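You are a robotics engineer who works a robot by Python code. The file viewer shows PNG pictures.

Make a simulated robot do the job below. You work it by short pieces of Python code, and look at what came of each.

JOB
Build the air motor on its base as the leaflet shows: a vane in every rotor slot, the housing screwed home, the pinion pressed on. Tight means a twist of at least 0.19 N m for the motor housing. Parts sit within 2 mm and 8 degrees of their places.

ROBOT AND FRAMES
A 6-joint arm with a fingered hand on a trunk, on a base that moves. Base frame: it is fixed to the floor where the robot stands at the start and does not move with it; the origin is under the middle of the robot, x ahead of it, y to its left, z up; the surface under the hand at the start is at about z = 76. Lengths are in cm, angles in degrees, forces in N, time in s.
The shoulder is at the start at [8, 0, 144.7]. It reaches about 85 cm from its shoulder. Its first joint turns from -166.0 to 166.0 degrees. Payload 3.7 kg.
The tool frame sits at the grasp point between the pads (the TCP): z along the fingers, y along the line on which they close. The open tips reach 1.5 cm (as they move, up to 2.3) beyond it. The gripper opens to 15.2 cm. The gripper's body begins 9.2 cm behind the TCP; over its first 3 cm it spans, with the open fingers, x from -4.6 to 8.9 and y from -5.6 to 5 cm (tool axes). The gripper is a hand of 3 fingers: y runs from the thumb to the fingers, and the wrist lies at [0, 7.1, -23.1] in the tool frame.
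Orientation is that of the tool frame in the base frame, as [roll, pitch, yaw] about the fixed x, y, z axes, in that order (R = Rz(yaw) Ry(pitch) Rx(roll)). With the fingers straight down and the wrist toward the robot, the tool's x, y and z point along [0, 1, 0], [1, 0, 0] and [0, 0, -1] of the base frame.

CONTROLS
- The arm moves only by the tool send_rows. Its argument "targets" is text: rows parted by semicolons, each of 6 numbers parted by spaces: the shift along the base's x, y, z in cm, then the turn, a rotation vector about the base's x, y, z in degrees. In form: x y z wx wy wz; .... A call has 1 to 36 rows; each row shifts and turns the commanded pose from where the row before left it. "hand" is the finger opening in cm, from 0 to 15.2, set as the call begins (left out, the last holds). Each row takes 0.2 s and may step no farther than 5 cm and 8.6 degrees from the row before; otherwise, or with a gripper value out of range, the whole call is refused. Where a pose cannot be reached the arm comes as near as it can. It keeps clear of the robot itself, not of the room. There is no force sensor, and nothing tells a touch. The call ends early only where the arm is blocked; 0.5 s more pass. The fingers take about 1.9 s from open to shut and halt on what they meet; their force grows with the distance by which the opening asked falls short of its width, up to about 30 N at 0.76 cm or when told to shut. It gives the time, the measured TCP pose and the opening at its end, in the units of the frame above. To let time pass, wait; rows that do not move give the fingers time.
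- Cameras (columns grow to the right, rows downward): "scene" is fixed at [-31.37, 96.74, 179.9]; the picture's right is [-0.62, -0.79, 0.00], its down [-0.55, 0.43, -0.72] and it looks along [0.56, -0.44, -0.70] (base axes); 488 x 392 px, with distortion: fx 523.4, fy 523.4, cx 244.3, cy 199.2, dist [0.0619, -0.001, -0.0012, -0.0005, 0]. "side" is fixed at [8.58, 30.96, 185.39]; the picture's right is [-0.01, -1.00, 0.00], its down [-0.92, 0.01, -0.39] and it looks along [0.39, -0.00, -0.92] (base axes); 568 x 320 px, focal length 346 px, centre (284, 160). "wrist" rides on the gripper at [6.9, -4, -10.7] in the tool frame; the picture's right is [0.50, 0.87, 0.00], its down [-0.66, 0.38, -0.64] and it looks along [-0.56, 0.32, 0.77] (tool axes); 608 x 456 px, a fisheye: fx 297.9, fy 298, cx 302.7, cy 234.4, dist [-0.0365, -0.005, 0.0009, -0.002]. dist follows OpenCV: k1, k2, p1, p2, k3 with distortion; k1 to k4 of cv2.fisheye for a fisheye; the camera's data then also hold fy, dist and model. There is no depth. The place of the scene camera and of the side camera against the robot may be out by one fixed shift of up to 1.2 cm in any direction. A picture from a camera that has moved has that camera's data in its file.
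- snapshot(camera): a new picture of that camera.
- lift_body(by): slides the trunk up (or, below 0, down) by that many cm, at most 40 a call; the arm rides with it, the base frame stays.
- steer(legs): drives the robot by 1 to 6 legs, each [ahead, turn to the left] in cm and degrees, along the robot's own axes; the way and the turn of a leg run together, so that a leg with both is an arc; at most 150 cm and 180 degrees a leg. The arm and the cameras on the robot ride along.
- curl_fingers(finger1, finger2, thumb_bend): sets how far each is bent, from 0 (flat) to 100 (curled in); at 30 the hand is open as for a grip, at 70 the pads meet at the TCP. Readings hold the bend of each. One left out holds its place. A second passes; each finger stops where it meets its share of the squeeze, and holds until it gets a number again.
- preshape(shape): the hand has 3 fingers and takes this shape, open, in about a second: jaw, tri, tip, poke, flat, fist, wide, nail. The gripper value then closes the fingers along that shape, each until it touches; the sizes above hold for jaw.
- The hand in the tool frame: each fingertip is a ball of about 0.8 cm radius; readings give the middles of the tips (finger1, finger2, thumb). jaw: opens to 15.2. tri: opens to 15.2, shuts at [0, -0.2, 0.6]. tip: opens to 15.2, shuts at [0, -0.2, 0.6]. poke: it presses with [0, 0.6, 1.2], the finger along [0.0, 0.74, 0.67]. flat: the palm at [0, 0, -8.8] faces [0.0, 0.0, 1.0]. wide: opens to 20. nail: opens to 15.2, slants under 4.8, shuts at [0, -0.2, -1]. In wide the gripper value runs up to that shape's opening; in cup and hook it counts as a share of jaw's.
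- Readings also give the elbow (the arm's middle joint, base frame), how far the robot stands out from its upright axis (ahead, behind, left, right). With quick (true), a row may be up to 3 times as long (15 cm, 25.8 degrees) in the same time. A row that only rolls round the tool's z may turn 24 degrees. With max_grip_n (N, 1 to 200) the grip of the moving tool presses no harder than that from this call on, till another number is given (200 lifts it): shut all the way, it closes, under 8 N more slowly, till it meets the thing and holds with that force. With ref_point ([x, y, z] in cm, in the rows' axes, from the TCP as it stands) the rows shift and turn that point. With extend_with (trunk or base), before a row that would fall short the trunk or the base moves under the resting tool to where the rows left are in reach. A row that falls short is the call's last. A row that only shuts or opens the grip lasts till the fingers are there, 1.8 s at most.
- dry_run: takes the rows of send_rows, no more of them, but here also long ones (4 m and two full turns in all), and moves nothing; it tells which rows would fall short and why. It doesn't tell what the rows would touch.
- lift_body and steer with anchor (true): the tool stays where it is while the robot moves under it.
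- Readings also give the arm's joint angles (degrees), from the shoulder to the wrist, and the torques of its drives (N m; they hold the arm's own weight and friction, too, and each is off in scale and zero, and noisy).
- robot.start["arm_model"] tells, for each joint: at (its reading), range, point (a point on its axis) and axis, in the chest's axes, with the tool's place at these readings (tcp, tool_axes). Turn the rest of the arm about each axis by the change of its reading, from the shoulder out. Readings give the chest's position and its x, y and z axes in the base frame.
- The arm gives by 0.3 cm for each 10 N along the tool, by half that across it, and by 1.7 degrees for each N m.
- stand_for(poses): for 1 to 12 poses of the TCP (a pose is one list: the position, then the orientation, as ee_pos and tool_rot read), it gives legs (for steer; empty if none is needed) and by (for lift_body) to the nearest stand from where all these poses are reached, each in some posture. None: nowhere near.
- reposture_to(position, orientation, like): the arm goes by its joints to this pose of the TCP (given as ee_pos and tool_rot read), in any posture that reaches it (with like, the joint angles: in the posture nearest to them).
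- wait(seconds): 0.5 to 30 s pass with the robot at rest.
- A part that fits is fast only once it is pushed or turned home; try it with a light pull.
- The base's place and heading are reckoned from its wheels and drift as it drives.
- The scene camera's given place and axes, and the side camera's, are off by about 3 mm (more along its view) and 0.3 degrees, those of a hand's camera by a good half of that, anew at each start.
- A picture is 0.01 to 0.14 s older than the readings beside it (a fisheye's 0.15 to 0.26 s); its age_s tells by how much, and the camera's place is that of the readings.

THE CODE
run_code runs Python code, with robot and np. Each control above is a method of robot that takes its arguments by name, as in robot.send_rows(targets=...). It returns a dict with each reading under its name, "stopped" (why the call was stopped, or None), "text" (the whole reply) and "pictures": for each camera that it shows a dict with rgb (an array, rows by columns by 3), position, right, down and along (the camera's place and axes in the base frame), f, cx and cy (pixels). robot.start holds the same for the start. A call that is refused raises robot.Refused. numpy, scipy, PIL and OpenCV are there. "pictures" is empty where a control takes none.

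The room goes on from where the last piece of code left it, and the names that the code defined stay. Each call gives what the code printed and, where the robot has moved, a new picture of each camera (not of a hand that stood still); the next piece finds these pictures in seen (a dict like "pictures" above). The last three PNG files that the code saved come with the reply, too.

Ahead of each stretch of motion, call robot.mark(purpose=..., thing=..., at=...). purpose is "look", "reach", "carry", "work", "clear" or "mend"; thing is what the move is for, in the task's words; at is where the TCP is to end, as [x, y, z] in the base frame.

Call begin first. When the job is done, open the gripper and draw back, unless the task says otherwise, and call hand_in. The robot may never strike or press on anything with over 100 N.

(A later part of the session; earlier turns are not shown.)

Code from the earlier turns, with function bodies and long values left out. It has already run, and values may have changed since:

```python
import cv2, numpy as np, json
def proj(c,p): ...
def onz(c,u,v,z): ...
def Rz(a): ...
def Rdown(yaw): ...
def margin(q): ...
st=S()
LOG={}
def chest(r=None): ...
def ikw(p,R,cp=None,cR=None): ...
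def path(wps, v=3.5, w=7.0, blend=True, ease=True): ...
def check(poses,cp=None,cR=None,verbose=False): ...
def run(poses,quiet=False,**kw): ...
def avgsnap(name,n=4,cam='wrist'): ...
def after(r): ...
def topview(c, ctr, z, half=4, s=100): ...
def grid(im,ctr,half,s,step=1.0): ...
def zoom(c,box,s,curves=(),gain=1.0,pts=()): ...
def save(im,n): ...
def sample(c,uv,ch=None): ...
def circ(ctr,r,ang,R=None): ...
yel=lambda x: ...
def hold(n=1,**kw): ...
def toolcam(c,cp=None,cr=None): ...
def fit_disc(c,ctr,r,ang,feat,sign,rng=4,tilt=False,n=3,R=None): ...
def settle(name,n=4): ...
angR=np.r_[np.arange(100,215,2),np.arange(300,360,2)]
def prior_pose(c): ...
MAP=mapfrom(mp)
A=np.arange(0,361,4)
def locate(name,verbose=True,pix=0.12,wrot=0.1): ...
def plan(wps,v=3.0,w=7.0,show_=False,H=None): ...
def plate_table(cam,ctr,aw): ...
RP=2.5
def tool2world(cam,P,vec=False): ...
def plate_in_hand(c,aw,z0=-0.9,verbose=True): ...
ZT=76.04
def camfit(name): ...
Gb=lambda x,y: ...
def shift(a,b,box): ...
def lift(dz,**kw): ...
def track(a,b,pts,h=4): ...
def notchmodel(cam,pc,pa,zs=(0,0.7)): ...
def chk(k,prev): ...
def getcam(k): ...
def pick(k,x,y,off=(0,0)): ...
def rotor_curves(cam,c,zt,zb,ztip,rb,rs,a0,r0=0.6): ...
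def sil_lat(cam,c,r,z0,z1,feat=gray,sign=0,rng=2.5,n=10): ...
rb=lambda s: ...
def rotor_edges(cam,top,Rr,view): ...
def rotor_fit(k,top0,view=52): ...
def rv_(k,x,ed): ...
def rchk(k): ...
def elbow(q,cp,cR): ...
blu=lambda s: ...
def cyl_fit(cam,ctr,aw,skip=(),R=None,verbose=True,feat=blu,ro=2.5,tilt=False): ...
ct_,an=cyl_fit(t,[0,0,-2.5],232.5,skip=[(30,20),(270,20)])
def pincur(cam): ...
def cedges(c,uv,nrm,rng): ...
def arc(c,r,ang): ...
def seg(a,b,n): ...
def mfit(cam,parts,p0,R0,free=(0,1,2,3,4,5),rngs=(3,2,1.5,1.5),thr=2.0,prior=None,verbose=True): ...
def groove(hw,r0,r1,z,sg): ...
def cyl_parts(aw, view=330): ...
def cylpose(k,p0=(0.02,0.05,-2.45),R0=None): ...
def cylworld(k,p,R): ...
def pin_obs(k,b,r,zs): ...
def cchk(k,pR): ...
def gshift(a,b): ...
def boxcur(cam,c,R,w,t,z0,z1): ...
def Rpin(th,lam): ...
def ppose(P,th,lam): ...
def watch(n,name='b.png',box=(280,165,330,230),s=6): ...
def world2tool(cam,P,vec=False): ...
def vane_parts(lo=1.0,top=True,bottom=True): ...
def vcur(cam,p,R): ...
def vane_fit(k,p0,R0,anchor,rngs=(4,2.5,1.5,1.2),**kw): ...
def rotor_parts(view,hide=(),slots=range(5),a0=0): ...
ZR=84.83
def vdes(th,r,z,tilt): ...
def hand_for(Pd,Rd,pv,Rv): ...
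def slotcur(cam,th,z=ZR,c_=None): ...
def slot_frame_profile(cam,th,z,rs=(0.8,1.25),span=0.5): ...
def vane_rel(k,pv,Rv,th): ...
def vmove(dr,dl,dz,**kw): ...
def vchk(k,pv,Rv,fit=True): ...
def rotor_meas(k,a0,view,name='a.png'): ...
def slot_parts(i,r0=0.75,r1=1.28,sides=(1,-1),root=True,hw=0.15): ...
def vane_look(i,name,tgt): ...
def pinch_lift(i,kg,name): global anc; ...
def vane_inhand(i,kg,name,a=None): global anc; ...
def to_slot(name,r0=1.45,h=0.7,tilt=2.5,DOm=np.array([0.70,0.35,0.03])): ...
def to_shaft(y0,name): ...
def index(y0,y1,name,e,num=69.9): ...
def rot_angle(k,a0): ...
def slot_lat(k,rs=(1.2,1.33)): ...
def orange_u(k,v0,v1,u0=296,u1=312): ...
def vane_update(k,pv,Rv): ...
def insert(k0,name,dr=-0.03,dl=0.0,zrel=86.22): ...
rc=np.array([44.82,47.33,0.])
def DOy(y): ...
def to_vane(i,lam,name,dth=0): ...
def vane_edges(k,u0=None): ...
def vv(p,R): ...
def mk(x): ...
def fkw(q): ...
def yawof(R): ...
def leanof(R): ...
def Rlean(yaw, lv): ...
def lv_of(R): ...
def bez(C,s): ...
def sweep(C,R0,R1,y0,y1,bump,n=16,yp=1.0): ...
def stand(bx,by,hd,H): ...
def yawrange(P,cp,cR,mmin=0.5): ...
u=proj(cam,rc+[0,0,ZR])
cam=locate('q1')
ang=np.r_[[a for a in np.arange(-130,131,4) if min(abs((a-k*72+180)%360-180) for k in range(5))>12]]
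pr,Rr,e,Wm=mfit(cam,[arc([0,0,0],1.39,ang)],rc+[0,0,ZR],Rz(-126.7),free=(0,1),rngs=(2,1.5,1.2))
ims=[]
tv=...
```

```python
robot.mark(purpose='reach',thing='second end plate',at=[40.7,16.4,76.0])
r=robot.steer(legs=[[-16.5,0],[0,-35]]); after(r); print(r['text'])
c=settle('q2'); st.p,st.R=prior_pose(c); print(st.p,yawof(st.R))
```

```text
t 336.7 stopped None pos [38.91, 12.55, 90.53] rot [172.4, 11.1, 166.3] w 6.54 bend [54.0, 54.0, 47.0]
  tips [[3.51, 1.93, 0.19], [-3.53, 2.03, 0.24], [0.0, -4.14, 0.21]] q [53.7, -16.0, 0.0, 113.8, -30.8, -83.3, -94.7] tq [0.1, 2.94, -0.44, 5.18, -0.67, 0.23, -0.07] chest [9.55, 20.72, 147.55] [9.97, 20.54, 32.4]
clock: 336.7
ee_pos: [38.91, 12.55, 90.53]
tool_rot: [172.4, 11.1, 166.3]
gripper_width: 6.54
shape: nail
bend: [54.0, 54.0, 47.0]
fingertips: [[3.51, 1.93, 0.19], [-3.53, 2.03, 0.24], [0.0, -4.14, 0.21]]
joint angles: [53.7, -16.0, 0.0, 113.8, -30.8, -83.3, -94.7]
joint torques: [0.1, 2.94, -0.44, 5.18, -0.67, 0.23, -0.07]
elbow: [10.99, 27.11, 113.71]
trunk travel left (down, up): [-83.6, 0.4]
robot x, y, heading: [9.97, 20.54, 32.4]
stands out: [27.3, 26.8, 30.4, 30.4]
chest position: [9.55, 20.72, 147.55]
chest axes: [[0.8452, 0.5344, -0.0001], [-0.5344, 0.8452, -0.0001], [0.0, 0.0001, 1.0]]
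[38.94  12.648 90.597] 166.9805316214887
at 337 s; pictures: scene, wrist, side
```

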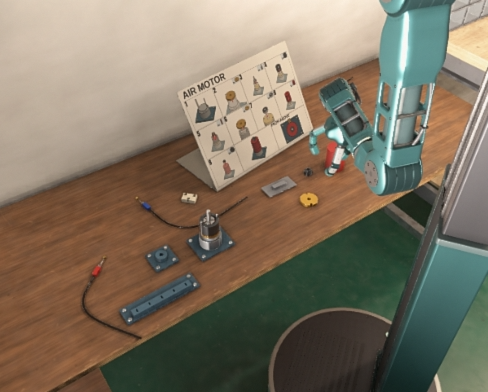

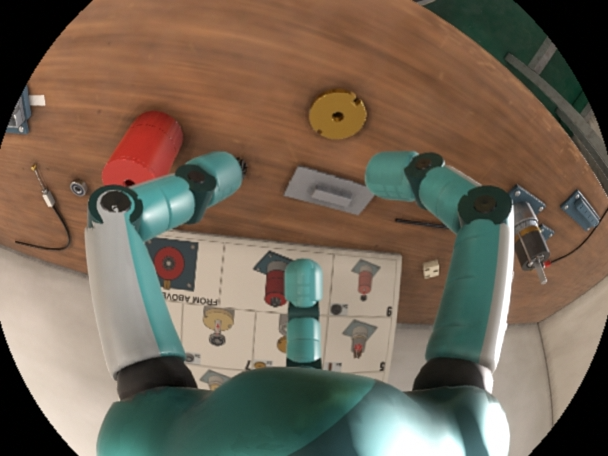

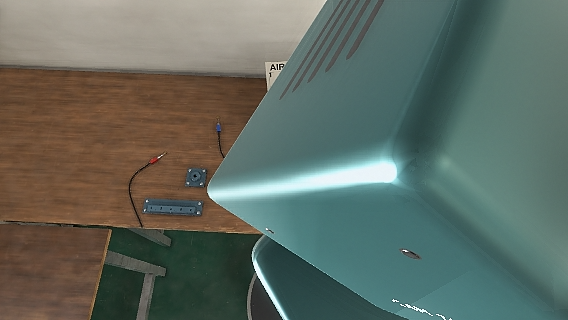

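```python
cam=camfit('q2')
g=onz(cam,np.array([337.5]),np.array([117.0]),ZT+0.7)[0]; print(g)
ctr=g; 
ang=np.arange(0,360,3.); dd=lambda a:np.abs((ang-a+180)%360-180); ang2=ang[(dd(154)>13)&(dd(334)>10)]
ctr,ab,res_,n=fit_disc(cam,g,RP,ang2,yel,-1,rng=4); print(ctr,res_,n)
ct_,aw,hr=plate_table(cam,ctr,154); print(ct_,aw,hr)
tv=grid(topview(cam,ct_,ZT+0.7,4,100),ct_,4,100,1)
tl=grid(topview(cam,[50.1,19.35],77.55,6,800/12),[50.1,19.35],6,800/12,1)
save(np.hstack([tv,tl[:800]]),'a.png')
u=proj(cam,rc+[0,0,88.15])
save(zoom(cam,(480,160,608,300),7,[proj(cam,circ(rc+[0,0,88.15],0.49,A)),proj(cam,circ(rc+[0,0,ZR],2.5,A))]+[proj(cam,circ(p_,0.42,A)) for p_ in MAP.values()],1.4),'b.png')
```

```text
40.98077873181981
[41.052] 0.12212528537190037 55
Traceback (most recent call last):
  File "code213", line 6, in <module>
    ct_,aw,hr=plate_table(cam,ctr,154); print(ct_,aw,hr)
              ~~~~~~~~~~~^^^^^^^^^^^^^
  File "code68", line 5, in plate_table
    ctr=np.array([ctr[0],ctr[1],ZT+0.7])
                         ~~~^^^
IndexError: index 1 is out of bounds for axis 0 with size 1
at 337 s; pictures: none, as the robot has not moved
```

```python
g=np.ravel(onz(cam,np.array([337.5]),np.array([117.0]),ZT+0.7)); print(g)
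ctr,ab,res_,n=fit_disc(cam,g,RP,ang2,yel,-1,rng=4); print(ctr,res_,n)
ct_,aw,hr=plate_table(cam,g,154); print(ct_,aw,hr)
tv=grid(topview(cam,ct_,ZT+0.7,4,100),ct_,4,100,1)
tl=grid(topview(cam,[50.1,19.35],77.55,5,80),[50.1,19.35],5,80,1)
save(np.hstack([tv,tl[:800]]),'a.png')
save(zoom(cam,(480,160,608,300),7,[proj(cam,circ(rc+[0,0,88.15],0.49,A)),proj(cam,circ(rc+[0,0,ZR],2.5,A))]+[proj(cam,circ(p_,0.42,A)) for p_ in MAP.values()],1.4),'b.png')
```

```text
[40.981 16.653 76.74 ]
[40.828 16.589 76.819] 0.010906314996980804 95
[40.926 16.619 76.74 ] 153.96790058795332 0.5028848000629024
at 337 s; pictures: a.png, b.png
```

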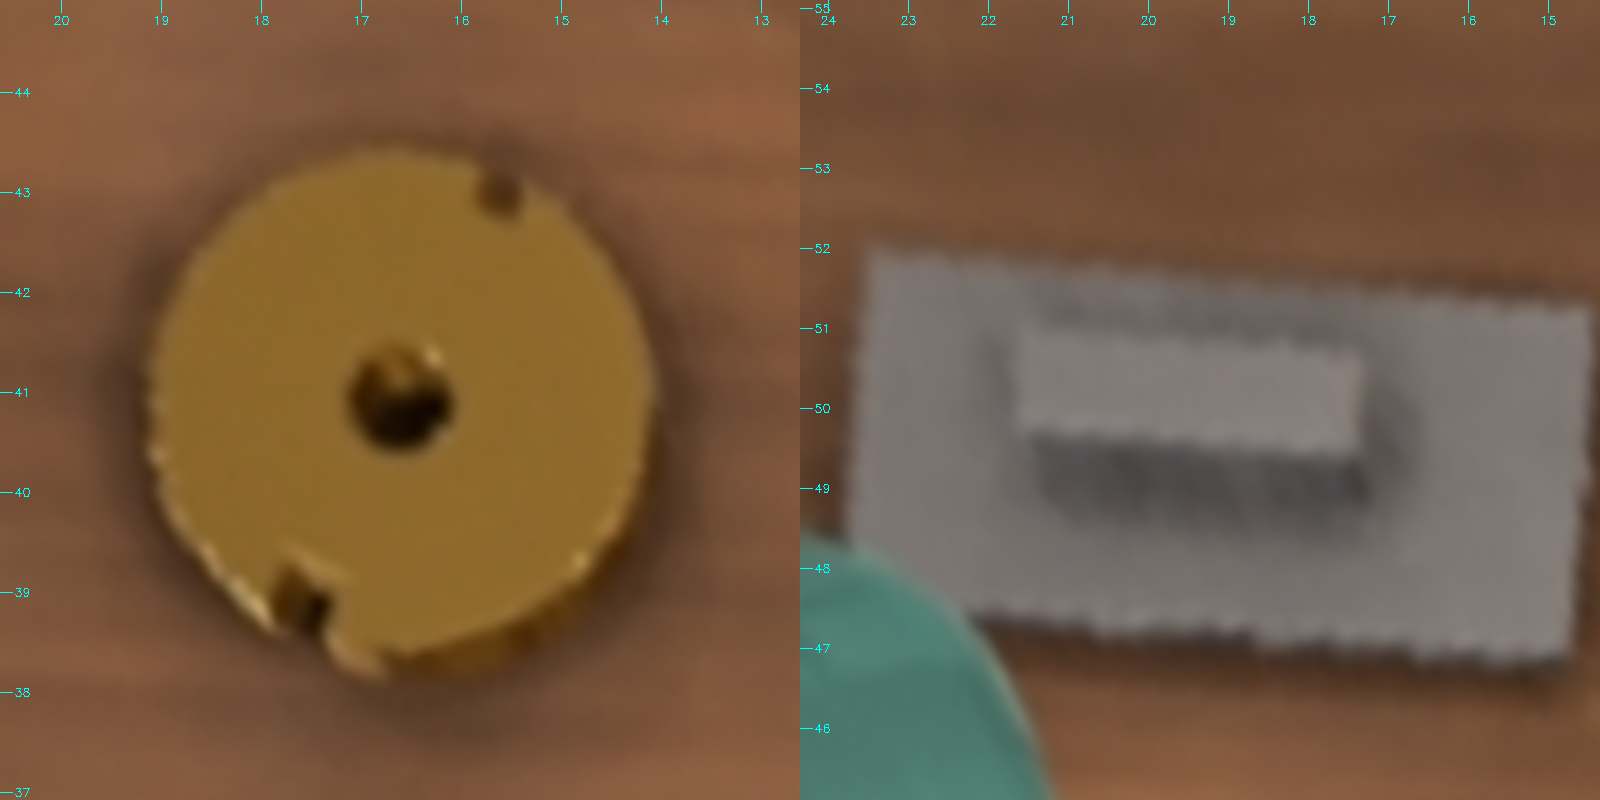

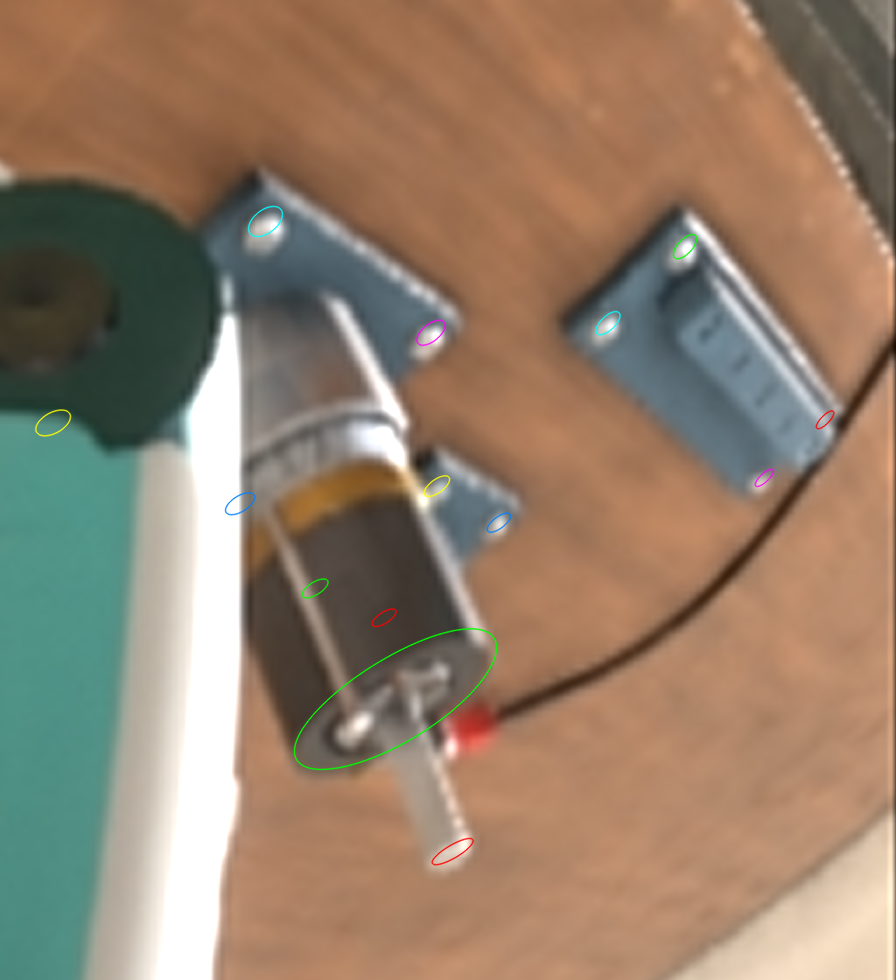

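```python
for k in ('e4','e5','e6','e7','e8','e9','e10','h1'):
    t=toolcam(LOG[k])
    try:
        ctr,ab,res_,n=fit_disc(t,[0,0,{'e4':0.7}.get(k,-0.9)],RP,angR,yel,-1,rng=6); print(k,ctr,round(res_,3),LOG[k]['tcp'][2],LOG[k]['pc'][2])
    except Exception as ex: print(k,ex)
PA=np.array([40.8,16.58,77.4]); RA=Rdown(89)
ps=plan([(PA+[-0.3,-0.5,4],Rz(10)@RA),(PA,RA)],v=3,w=8,show_=True)
print(check([(PA-[0,0,2],RA),(np.array([50.1,19.4,77]),RA)],verbose=True))
```

```text
e4 [ 0.093 -0.013  0.801] 0.008 77.54 77.57000000000001
e5 [-0.012  0.005 -0.709] 0.012 75.94 75.78742140856212
e6 [-0.029  0.039 -0.923] 0.012 75.7 75.56742140856213
e7 [-0.037 -0.    -0.811] 0.015 78.2 78.1
e8 [-0.008  0.013 -0.843] 0.008 77.35 77.3
e9 [ 0.031 -0.128 -1.167] 0.01 77.0 76.94
e10 [ 0.642 -0.321 -1.904] 0.017 78.01 78.03999999999999
h1 [-0.02   0.065 -1.252] 0.009 85.87 85.9
rows 12 min margin 2.1 at 8 max joint step 11.4 last q [  47.44    12.146    0.      52.225   -9.261 -103.348  -13.033]
[39.016 12.813 90.154] 163 [ 52.183 -15.025   0.    112.311 -31.912 -85.764 -90.612] 29.2
[39.182 13.181 89.169] 156 [ 49.65  -12.995   0.    108.723 -33.401 -90.986 -82.44 ] 24.0
[39.349 13.548 88.185] 149 [ 47.752 -10.78    0.    104.805 -33.804 -95.895 -74.763] 19.1
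[39.516 13.915 87.201] 141 [  46.42    -8.432    0.     100.574  -33.263 -100.346  -67.371] 14.7
[39.683 14.283 86.217] 134 [  45.578   -5.991    0.      96.044  -31.881 -104.242  -60.103] 10.8
[39.85  14.65  85.232] 127 [  45.154   -3.482    0.      91.218  -29.743 -107.509  -52.852] 7.5
[40.017 15.017 84.248] 120 [  45.082   -0.917    0.      86.095  -26.928 -110.084  -45.559] 4.9
[40.184 15.384 83.264] 113 [  45.304    1.7      0.      80.658  -23.524 -111.906  -38.218] 3.1
[40.351 15.752 82.28 ] 105 [  45.772    4.38     0.      74.874  -19.638 -112.916  -30.872] 2.1
[40.522 16.116 81.108] 98 [  46.438    7.158    0.      68.272  -15.355 -112.503  -23.482] 2.5
[40.728 16.46  78.361] 91 [  47.173   10.612    0.      56.903  -10.782 -106.105  -15.586] 8.9
[40.8  16.58 77.4 ] 89 [  47.44    12.146    0.      52.225   -9.261 -103.348  -13.033] 11.7
[40.8  16.58 75.4 ] [ 47.44   15.817   0.     41.093  -9.059 -95.983 -11.83 ] 19.0
[50.1 19.4 77. ] None -99
-99
at 337 s; pictures: none, as the robot has not moved
```

```python
for y in (22,30,40,50): print(y,[round(check([(np.array([50.1,19.4,z]),Rdown(y))]),1) for z in (76.9,78.2)])
r=run(ps,hand=6.2)
c=settle('q3'); cam=camfit('q3'); t=toolcam(c)
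pc_,pa=plate_in_hand(c,295,z0=0.7); print(tool2world(cam,pc_))
save(zoom(t,(190,120,420,320),4,[proj(t,circ(pc_,RP,A))],1.3),'a.png')
```

```text
22 [-99, np.float64(11.2)]
30 [-99, np.float64(2.2)]
40 [-99, -99]
50 [-99, -99]
t 340.2 stopped None pos [40.81, 16.66, 77.58] rot [-179.9, 0.0, 89.1] w 6.1 bend [55.0, 55.0, 46.0]
  tips [[3.45, 2.05, -0.17], [-3.38, 2.0, -0.12], [-0.09, -3.88, 0.02]] q [47.4, 12.0, 0.0, 52.8, -9.2, -103.8, -13.2] tq [-0.41, 10.46, -0.24, 3.62, -0.31, -0.63, -0.09] chest [9.51, 20.7, 147.55] [9.97, 20.54, 32.4]
  err [0.01 0.08 0.18] [0.002 0.1   0.1  ]
plate [-0.118 -0.092  0.853] 0.0051 tilt [-0.12  -0.091  0.858] [-0.024 -0.08 ] hole [-0.144 -0.098  0.513] wide [ 0.335 -0.36   1.86 ] narrow [ 0.209 -0.25   2.067] angle 294.57
[40.864 16.556 76.728]
at 341 s; pictures: scene, wrist, side, a.png
```

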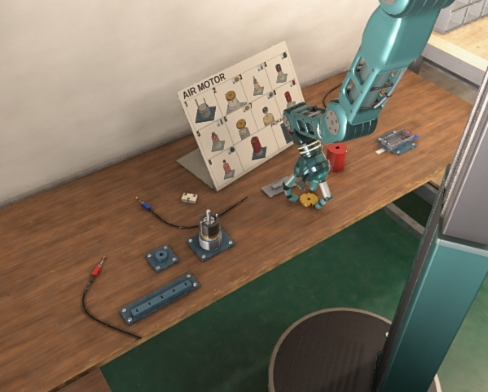

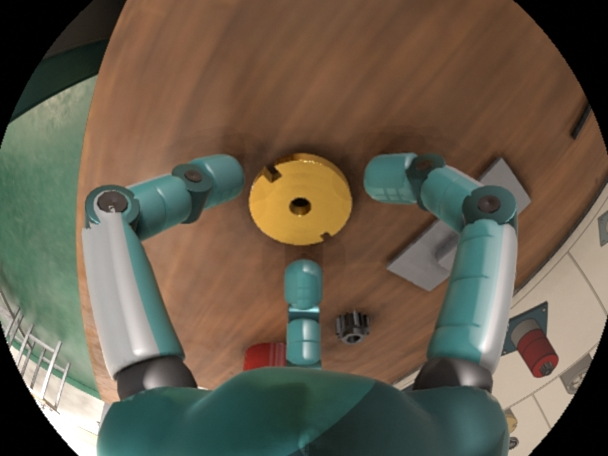

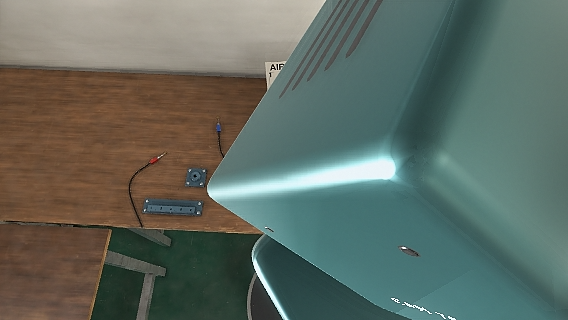

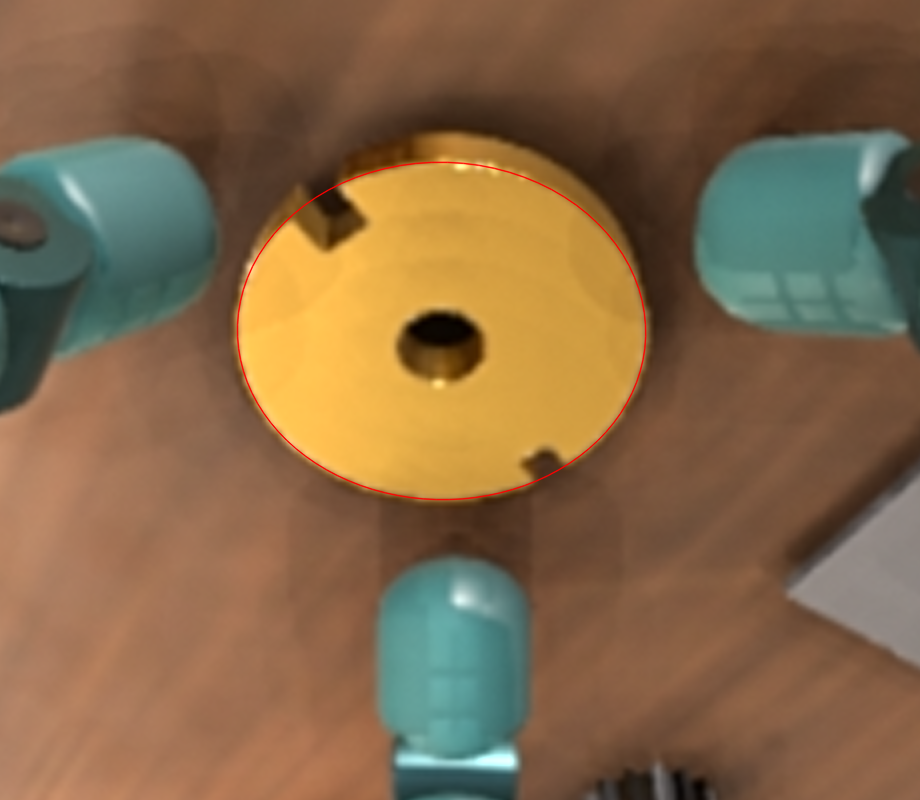

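```python
cp,cR=chest()
for H in (145.5,144.5,143.5,142.5,141.5):
    cp2=cp.copy(); cp2[2]=H
    L=[(np.array([40.8,16.5,75.6]),89),(np.array([40.8,16.5,77.0]),89),(np.array([43,17.2,77.6]),72),(np.array([45.5,18,78.1]),55),(np.array([50.1,19.4,78.1]),22),(np.array([50.1,19.4,76.9]),22)]
    print(H,[(round(margin(q),1),round(q[3])) if q is not None else None for q in [ikw(p_,Rdown(y),cp2,cR) for p_,y in L]])
```

```text
145.5 [(np.float64(10.9), 53), (np.float64(6.7), 59), (np.float64(5.9), 55), (np.float64(8.2), 51), (np.float64(21.4), 44), (np.float64(17.8), 36)]
144.5 [(np.float64(7.8), 58), (np.float64(3.9), 63), (np.float64(2.9), 59), (np.float64(5.1), 55), (np.float64(18.3), 49), (np.float64(22.1), 42)]
143.5 [(np.float64(5.0), 62), (np.float64(1.3), 67), (np.float64(0.1), 63), (np.float64(2.3), 59), (np.float64(15.5), 53), (np.float64(18.9), 48)]
142.5 [(np.float64(2.3), 65), (np.float64(-1.3), 70), (np.float64(-2.5), 66), (np.float64(-0.4), 63), (np.float64(13.0), 57), (np.float64(16.1), 52)]
141.5 [(np.float64(-0.3), 69), (np.float64(-3.7), 73), (np.float64(-5.1), 70), (np.float64(-3.0), 66), (np.float64(10.5), 61), (np.float64(13.5), 56)]
at 341 s; pictures: none, as the robot has not moved
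```

```python
r=lift(-2.6,anchor=True)
c=settle('q4'); t=toolcam(c)
pc_,pa=plate_in_hand(c,295,z0=0.8); print(prior_pose(c)[0]-st.p)
```

```text
t 341.7 stopped None pos [40.85, 16.65, 77.62] rot [-179.9, 0.0, 89.2] w 6.1 bend [55.0, 55.0, 46.0]
  tips [[3.45, 2.05, -0.17], [-3.38, 2.0, -0.12], [-0.09, -3.88, 0.02]] q [47.3, 9.1, 0.0, 63.1, -9.7, -111.1, -14.5] tq [-0.34, 10.3, -0.28, 4.2, -0.13, -0.78, -0.07] chest [9.67, 20.7, 145.06] [9.97, 20.54, 32.4]
plate [-0.116 -0.08   0.895] 0.0065 tilt [-0.12  -0.067  0.914] [ 0.307 -0.452] hole [-0.124 -0.068  0.535] wide [ 0.33  -0.357  1.86 ] narrow [ 0.222 -0.255  2.08 ] angle 294.62
[0.063 0.078 0.211]
at 342 s; pictures: scene, wrist, side
```

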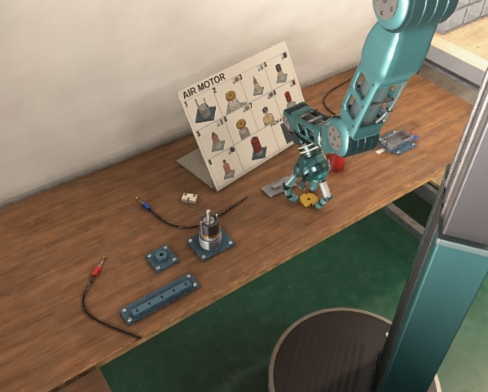

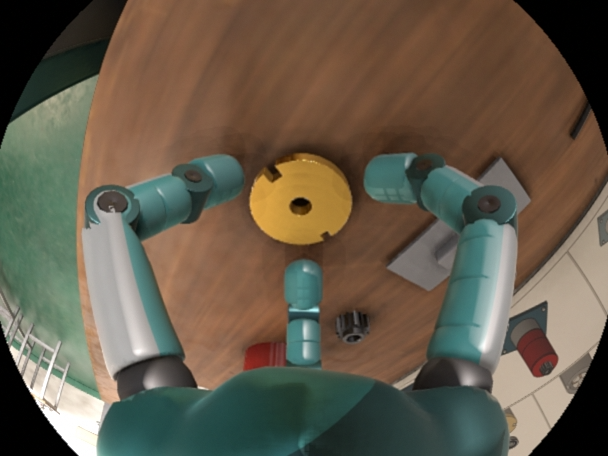

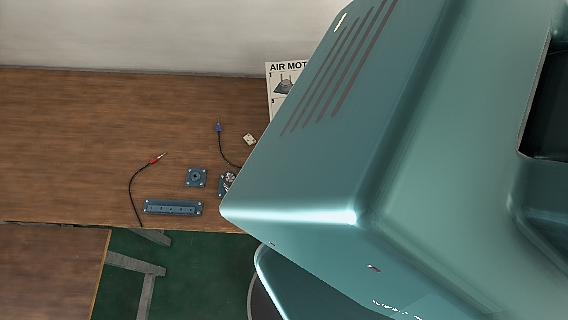

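```python
d=st.R@np.array([pc_[0]+0.01,pc_[1],0]); dz=pc_[2]+0.70
p0=st.p.copy(); ps=[(p0+d*a+[0,0,-dz*b],st.R) for a,b in ((0.8,0.2),(1,0.45),(1,0.7),(1,0.9),(1,1))]
r=run(ps,hand=5.05)
c=settle('q5'); t=toolcam(c); pc_,pa=plate_in_hand(c,295,z0=-0.7); print(c['tips'])
save(np.hstack([zoom(toolcam(LOG[k]),(160,130,450,340),2.6,(),1.2) for k in ('e5','q5')]),'a.png')
```

```text
t 343.7 stopped None pos [40.9, 16.53, 75.99] rot [-179.9, 0.0, 89.1] w 4.98 bend [60.0, 60.0, 47.0]
  tips [[3.04, 1.63, -0.8], [-2.82, 1.73, -0.84], [0.03, -3.41, -0.91]] q [47.5, 10.7, 0.0, 57.0, -9.5, -106.7, -13.8] tq [0.0, 8.83, -0.26, 3.97, -0.15, -0.5, -0.15] chest [9.69, 20.71, 145.06] [9.97, 20.54, 32.4]
  err [0.181 0.054 0.185] [0.002 0.1   0.1  ]
plate [-0.022 -0.032 -0.619] 0.0062 tilt [-0.023 -0.024 -0.609] [ 0.194 -0.34 ] hole [-0.04  -0.021  0.527] wide [ 0.332 -0.356  1.873] narrow [ 0.226 -0.262  2.058] angle 294.62
[[ 3.04  1.63 -0.8 ]
 [-2.99  1.7  -0.8 ]
 [-0.05 -3.41 -0.75]]
at 344 s; pictures: scene, wrist, side, a.png
```

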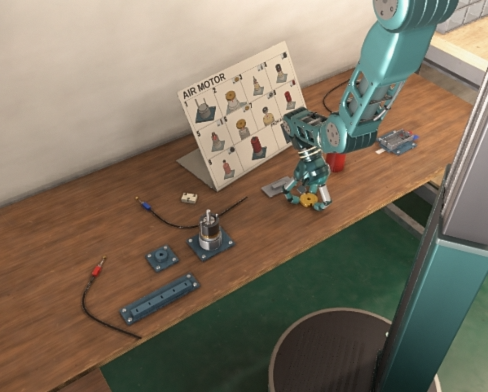

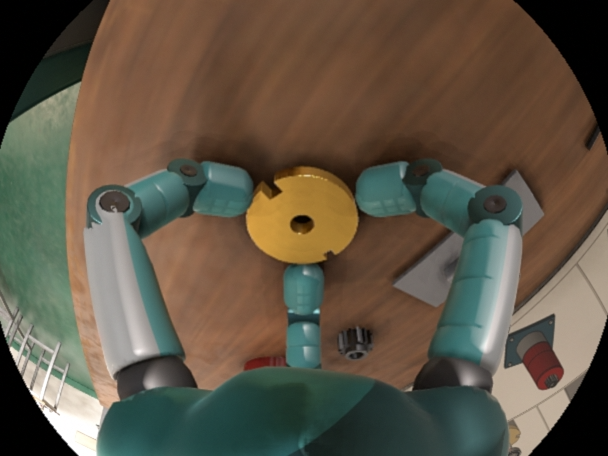

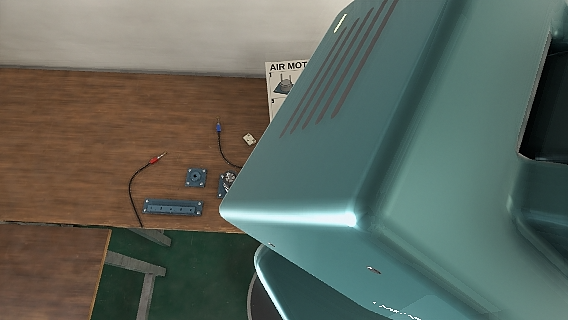

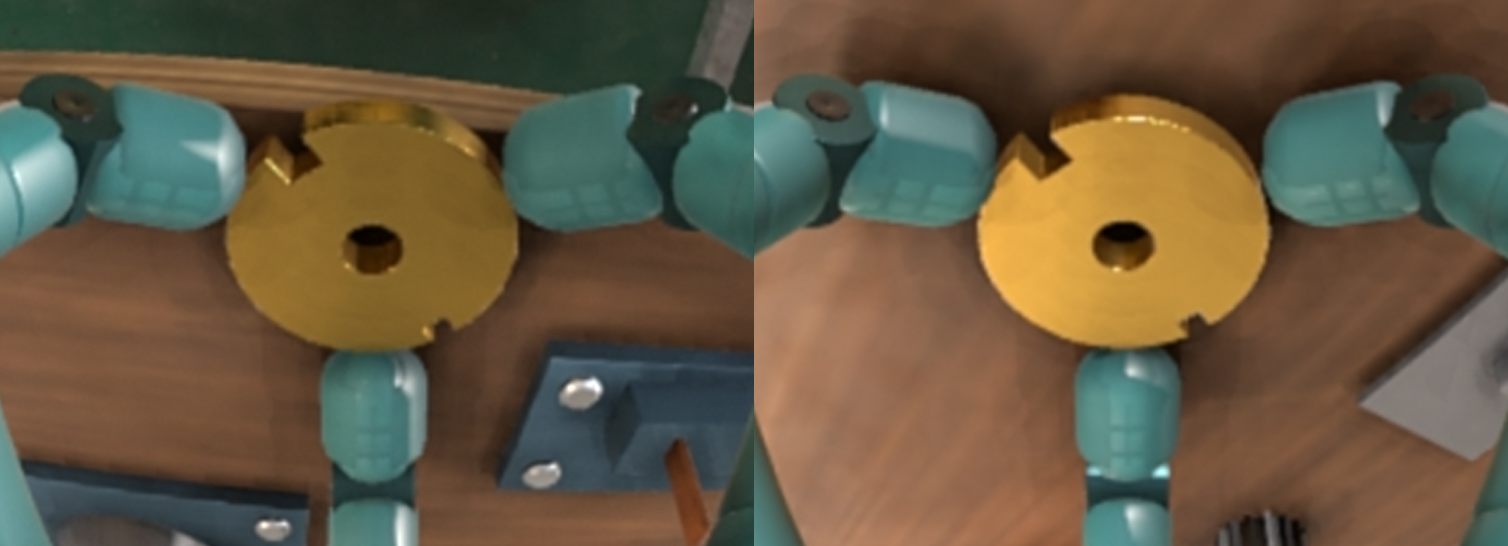

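```python
r=run([(st.p+[0,0,-0.11],st.R)])
p0=st.p.copy()
r=run([(p0+[0,0,-z],st.R) for z in (0.06,0.12,0.18,0.22,0.22,0.22)],hand=0,max_grip_n=5)
c=settle('q6'); t=toolcam(c); pc_,pa=plate_in_hand(c,295,z0=-0.9); print(c['tips'],st.r['joint torques'])
save(np.hstack([zoom(toolcam(LOG[k]),(160,130,450,340),2.6,(),1.2) for k in ('e6','q6')]),'a.png')
```

```text
t 344.8 stopped None pos [40.88, 16.53, 76.01] rot [180.0, 0.1, 89.2] w 5.1 bend [60.0, 60.0, 47.0]
  tips [[2.92, 1.68, -0.81], [-2.89, 1.66, -0.78], [-0.06, -3.35, -0.82]] q [47.5, 10.8, 0.0, 56.8, -9.5, -106.6, -13.8] tq [-0.22, 7.69, -0.31, 3.5, -0.09, -0.22, -0.07] chest [9.49, 20.65, 145.14] [9.97, 20.54, 32.4]
  err [0.161 0.054 0.315] [-0.1    0.002  0.2  ]
t 346.1 stopped None pos [40.74, 16.56, 75.77] rot [-179.9, 0.0, 89.2] w 4.73 bend [63.0, 63.0, 48.0]
  tips [[2.7, 1.61, -1.03], [-2.63, 1.54, -1.08], [-0.08, -3.13, -1.07]] q [47.6, 11.1, 0.0, 55.8, -9.5, -105.9, -13.8] tq [0.37, 8.58, -0.29, 3.83, -0.3, 0.1, 0.0] chest [9.49, 20.65, 145.14] [9.97, 20.54, 32.4]
  err [0.021 0.084 0.295] [0.002 0.1   0.2  ]
plate [-0.006  0.011 -0.902] 0.0047 tilt [ 0.006  0.015 -0.9  ] [ 0.253 -0.427] hole [-0.023  0.021  0.524] wide [ 0.327 -0.36   1.883] narrow [ 0.205 -0.274  2.073] angle 294.35
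[[ 2.7   1.61 -1.03]
 [-2.63  1.54 -1.08]
 [-0.08 -3.13 -1.07]] [0.28, 9.04, -0.28, 3.61, -0.3, 0.05, 0.01]
at 347 s; pictures: scene, wrist, side, a.png
```

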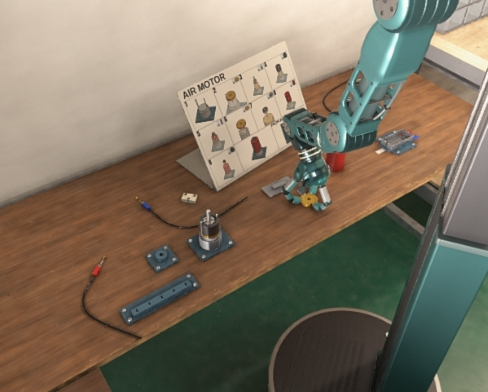

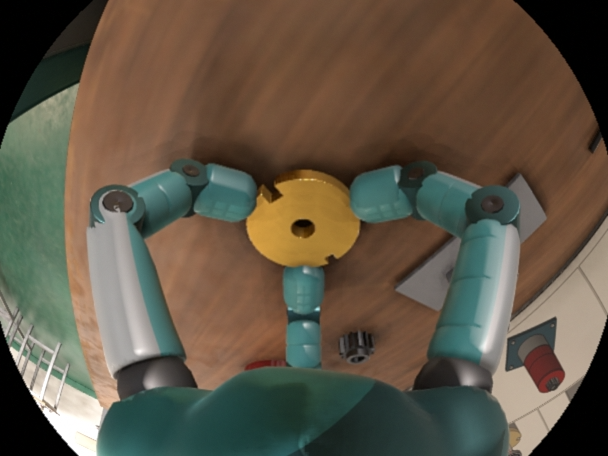

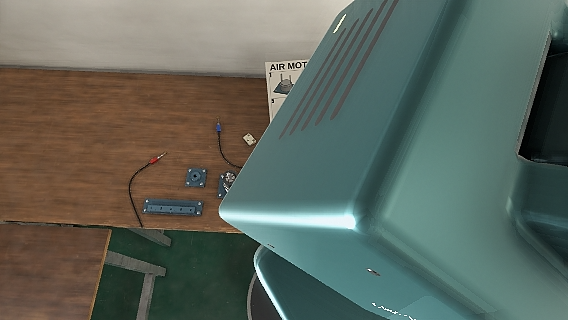

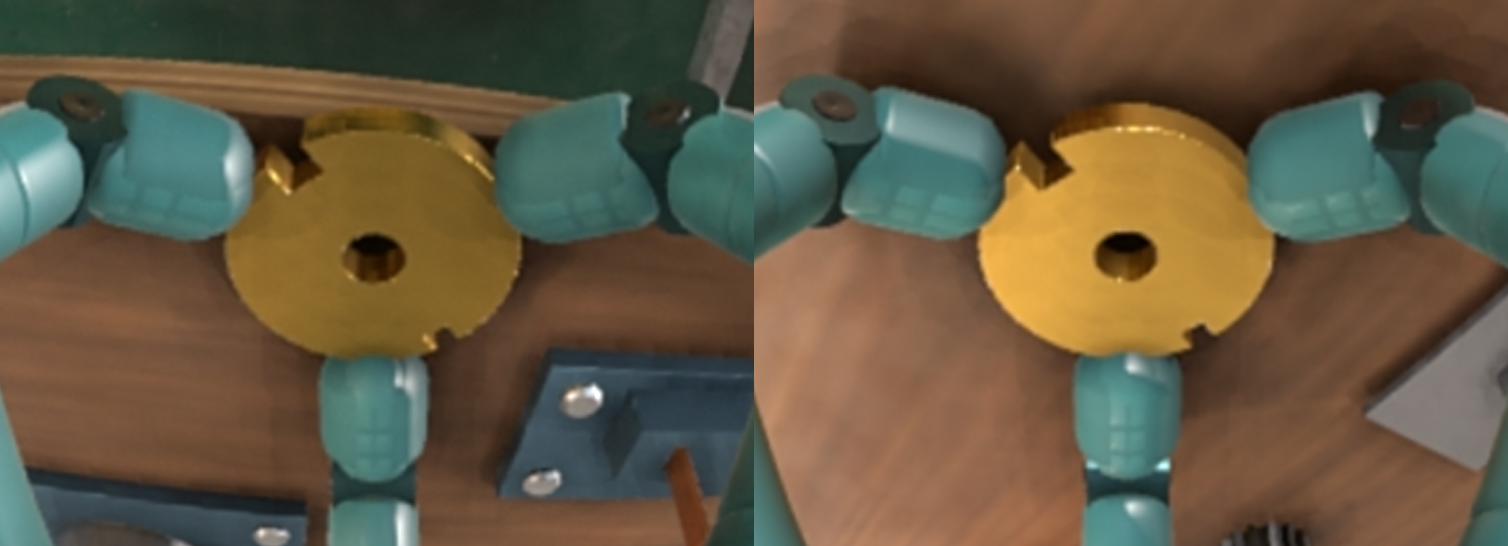

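```python
robot.mark(purpose='carry',thing='second end plate',at=[50.2,19.4,77.3])
p0=st.p.copy(); PL=np.array([50.05,19.35,77.95])
ps=[(p0+[0,0,z],st.R) for z in (0.35,0.9)]
sp,sR=st.p.copy(),st.R; st.p,st.R=ps[-1]
ps+=plan([(p0+[0.8,0.25,1.5],Rdown(83)),(np.array([45,17.8,77.9]),Rdown(55)),(PL,Rdown(22))],v=1.6,w=8)
st.p,st.R=sp,sR
r=run(ps)
c=avgsnap('q7',2); t=toolcam(c); pc_,pa=plate_in_hand(c,295,z0=-0.8); print(c['tips'])
cam=camfit('q7')
save(np.hstack([zoom(toolcam(LOG[k]),(160,110,450,340),2.6,(),1.2) for k in ('e7','q7')]),'a.png')
```

```text
rows 10 min margin 5.5 at 1 max joint step 6.9 last q [ 50.76   21.649   0.     44.619  29.387 -94.229  44.352]
t 349.7 stopped None pos [50.24, 19.53, 77.91] rot [-179.9, -0.2, 22.2] w 4.7 bend [62.0, 63.0, 48.0]
  tips [[2.7, 1.61, -1.03], [-2.7, 1.52, -0.93], [-0.08, -3.13, -1.07]] q [50.8, 21.6, 0.0, 44.9, 29.5, -94.5, 44.3] tq [0.8, 14.15, -0.36, 4.39, 0.6, -0.47, -0.17] chest [9.53, 20.64, 145.14] [9.97, 20.54, 32.4]
  err [ 0.19  0.18 -0.04] [ 0.168 -0.148  0.2  ]
plate [-0.06   0.031 -0.756] 0.0118 tilt [-0.005  0.029 -0.818] [1.573 0.297] hole [-0.056  0.042  0.525] wide [ 0.323 -0.363  1.849] narrow [ 0.169 -0.289  2.066] angle 293.97
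[[ 2.7   1.61 -1.03]
 [-2.7   1.52 -0.93]
 [-0.08 -3.13 -1.07]]
at 350 s; pictures: scene, wrist, side, a.png
```

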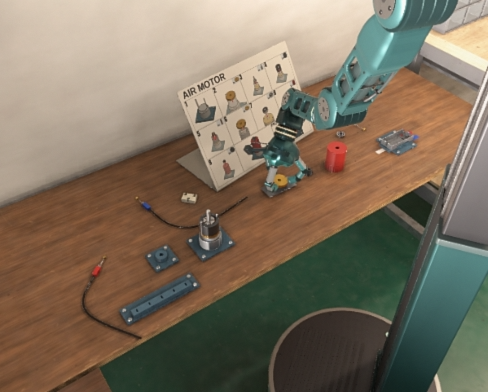

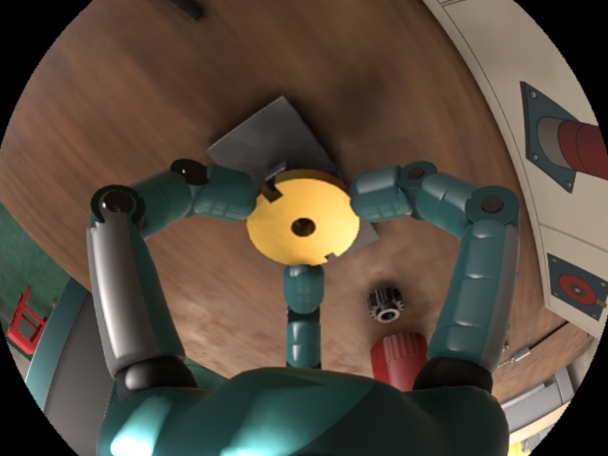

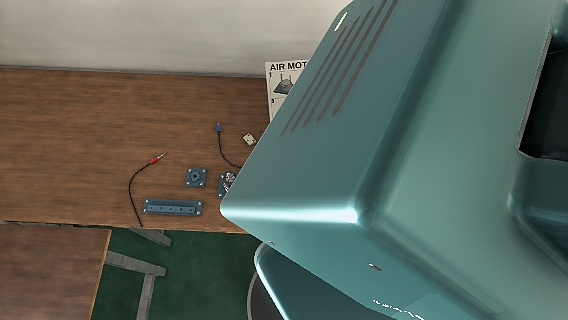

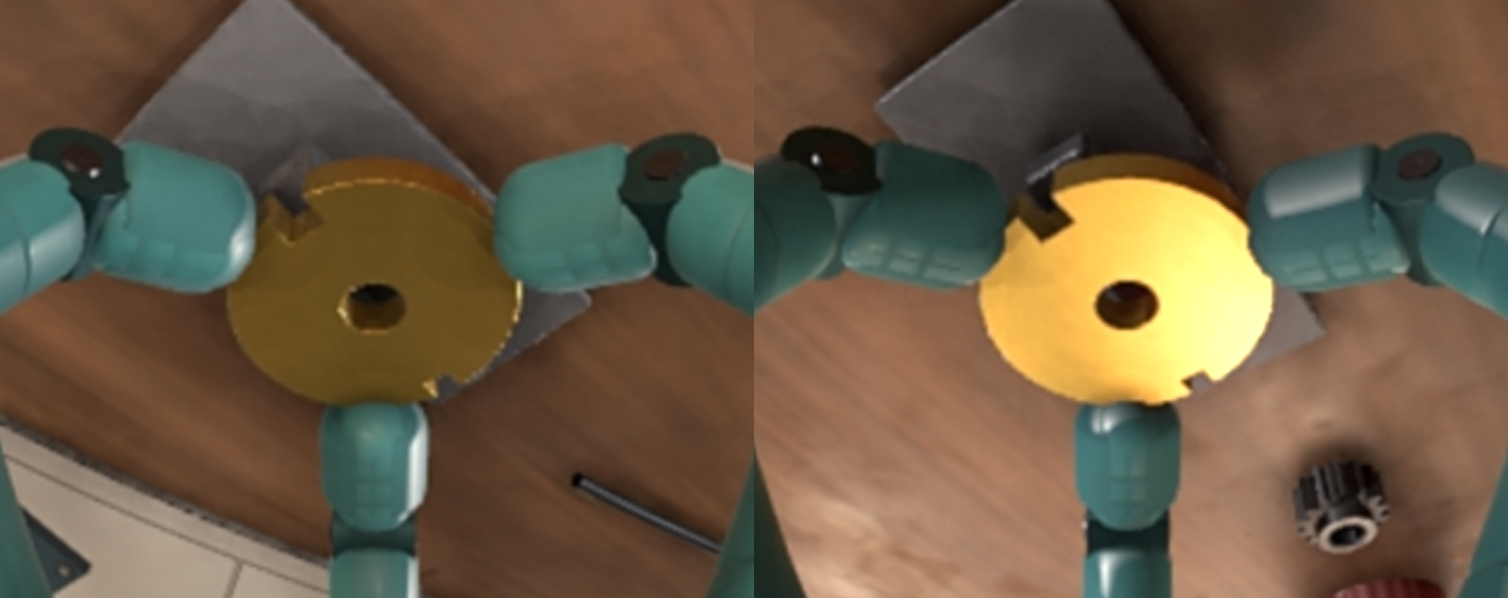

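```python
Pw=tool2world(cam,pc_); print(Pw)
tv=grid(topview(cam,Pw,77.55,4,100),Pw,4,100,0.5)
save(np.clip(tv*1.3,0,255).astype(np.uint8),'a.png')
```

```text
[50.322 19.464 78.725]
at 350 s; pictures: a.png
```

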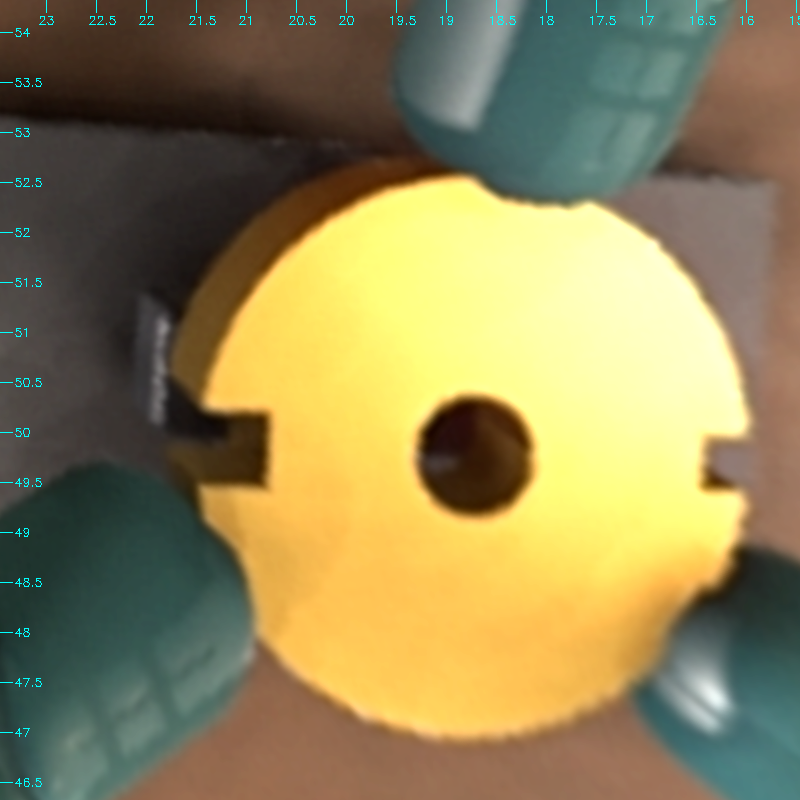

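```python
r=run([(st.p+[0.04,0.03,-0.3],st.R),(st.p+[0.06,0.05,-0.55],st.R)])
c=avgsnap('q8',2); pc_,pa=plate_in_hand(c,295,z0=-0.8); print('bottom',c['tcp'][2]-pc_[2]-0.7)
p0=st.p.copy()
r=run([(p0,st.R),(p0+[0,0,-0.2],st.R),(p0+[0,0,-0.42],st.R)],hand=5.15)
c=settle('q9'); pc_,pa=plate_in_hand(c,295,z0=-1.2); print('bottom',c['tcp'][2]-pc_[2]-0.7,c['tips'])
save(np.hstack([zoom(toolcam(LOG[k]),(160,110,450,340),2.6,(),1.2) for k in ('e9','q9')]),'a.png')
```

```text
t 350.4 stopped None pos [50.23, 19.44, 77.52] rot [-179.8, 0.0, 22.2] w 4.7 bend [62.0, 63.0, 48.0]
  tips [[2.7, 1.61, -1.03], [-2.7, 1.52, -0.93], [-0.08, -3.13, -1.07]] q [50.6, 22.6, 0.0, 41.8, 29.4, -92.7, 43.3] tq [0.67, 15.4, -0.25, 4.26, 0.62, -0.52, -0.14] chest [9.61, 20.64, 145.22] [9.97, 20.54, 32.4]
  err [0.12 0.04 0.12] [0.185 0.075 0.2  ]
plate [-0.051  0.031 -0.77 ] 0.0123 tilt [-0.003  0.027 -0.824] [1.441 0.334] hole [-0.052  0.041  0.519] wide [ 0.324 -0.358  1.842] narrow [ 0.166 -0.292  2.049] angle 293.97
bottom 77.58999404268127
t 351.8 stopped None pos [50.32, 19.56, 77.0] rot [-179.8, -0.1, 22.2] w 4.95 bend [60.0, 61.0, 48.0]
  tips [[2.88, 1.68, -0.94], [-2.94, 1.57, -0.91], [-0.06, -3.3, -0.89]] q [50.6, 23.3, 0.0, 39.7, 29.4, -91.3, 42.5] tq [0.32, 14.49, -0.4, 3.88, 0.54, -0.47, -0.15] chest [9.58, 20.64, 145.22] [9.97, 20.54, 32.4]
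  err [0.21 0.16 0.02] [ 0.223 -0.017  0.2  ]
plate [ 0.025  0.085 -1.014] 0.004 tilt [ 0.03   0.082 -1.022] [0.07 0.09] hole [0.029 0.082 0.529] wide [ 0.331 -0.363  1.882] narrow [ 0.198 -0.264  2.065] angle 294.37
bottom 77.32433141430205 [[ 2.97  1.68 -0.82]
 [-2.87  1.66 -0.82]
 [ 0.   -3.25 -0.79]]
at 352 s; pictures: scene, wrist, side, a.png
```

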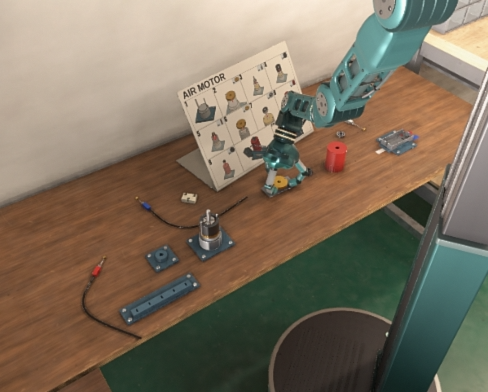

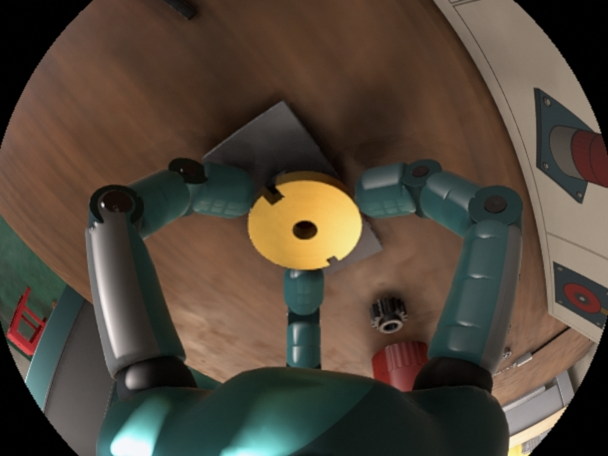

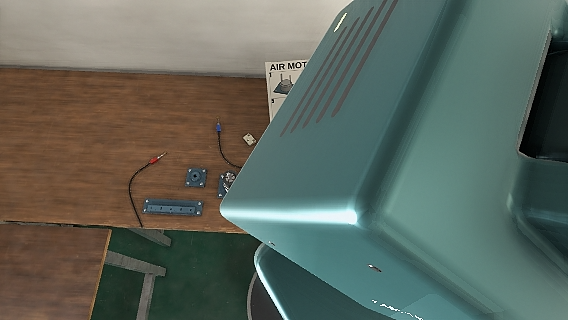

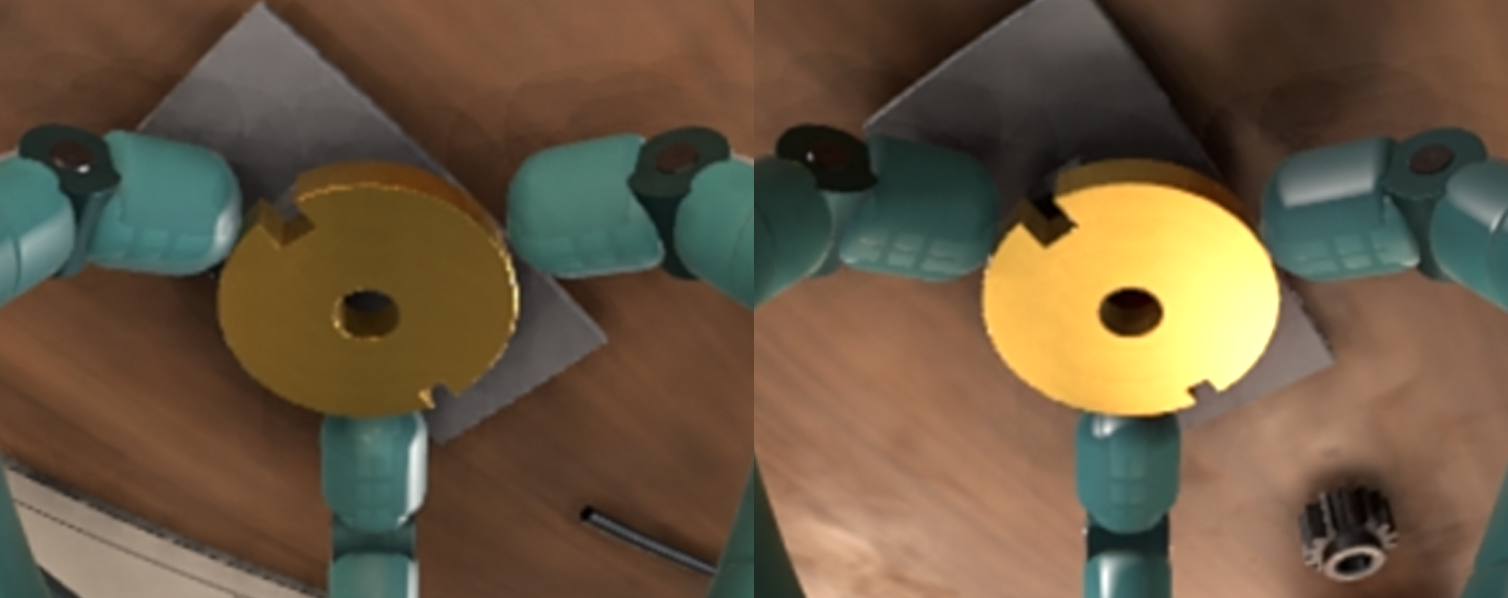

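```python
d=st.R@np.array([0.02,0.06,0])
r=run([(st.p+d+[0,0,-0.22],st.R)])
r=hold(4,hand=0,max_grip_n=7)
p0=st.p.copy(); r=run([(p0+[0,0,z],st.R) for z in (0.4,1.0,1.4)])
c=settle('q10'); pc_,pa=plate_in_hand(c,295,z0=-1.25); print(c['tips'])
save(np.hstack([zoom(toolcam(LOG[k]),(160,110,450,340),2.6,(),1.2) for k in ('e10','q10')]),'a.png')
```

```text
t 352.9 stopped None pos [50.16, 19.38, 76.88] rot [-179.7, 0.0, 22.2] w 5.1 bend [60.0, 60.0, 47.0]
  tips [[2.97, 1.68, -0.82], [-2.87, 1.66, -0.82], [0.01, -3.36, -0.72]] q [50.6, 23.8, 0.0, 38.2, 29.4, -90.6, 42.1] tq [0.08, 14.42, -0.35, 3.91, 0.56, -0.48, -0.12] chest [9.58, 20.64, 145.22] [9.97, 20.54, 32.4]
  err [0.009 0.028 0.12 ] [0.278 0.113 0.2  ]
t 354.3 stopped None pos [50.19, 19.37, 76.86] rot [-179.8, 0.0, 22.2] w 4.69 bend [62.0, 63.0, 49.0]
  tips [[2.8, 1.6, -1.0], [-2.7, 1.52, -1.0], [0.03, -3.17, -0.97]] q [50.6, 23.8, 0.0, 38.2, 29.4, -90.5, 42.1] tq [0.01, 15.36, -0.24, 4.11, 0.69, -0.55, -0.1] chest [9.59, 20.63, 145.22] [9.97, 20.54, 32.4]
  err [0.039 0.018 0.1  ] [0.185 0.075 0.2  ]
t 355.3 stopped None pos [50.19, 19.42, 78.21] rot [-179.8, 0.0, 22.2] w 4.33 bend [62.0, 63.0, 49.0]
  tips [[2.8, 1.6, -1.0], [-2.7, 1.52, -1.0], [0.03, -3.17, -0.97]] q [50.7, 20.9, 0.0, 46.7, 29.5, -95.5, 44.8] tq [0.06, 13.91, -0.34, 4.6, 0.79, -0.6, -0.07] chest [9.6, 20.64, 145.22] [9.97, 20.54, 32.4]
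  err [0.039 0.068 0.05 ] [0.185 0.075 0.2  ]
plate [-0.002  0.101 -1.383] 0.0043 tilt [ 0.008  0.104 -1.392] [ 0.355 -0.029] hole [0.013 0.087 0.531] wide [ 0.312 -0.371  1.879] narrow [ 0.195 -0.267  2.057] angle 294.15
[[ 2.8   1.6  -1.  ]
 [-2.7   1.52 -1.  ]
 [ 0.03 -3.17 -0.97]]
at 356 s; pictures: scene, wrist, side, a.png
```

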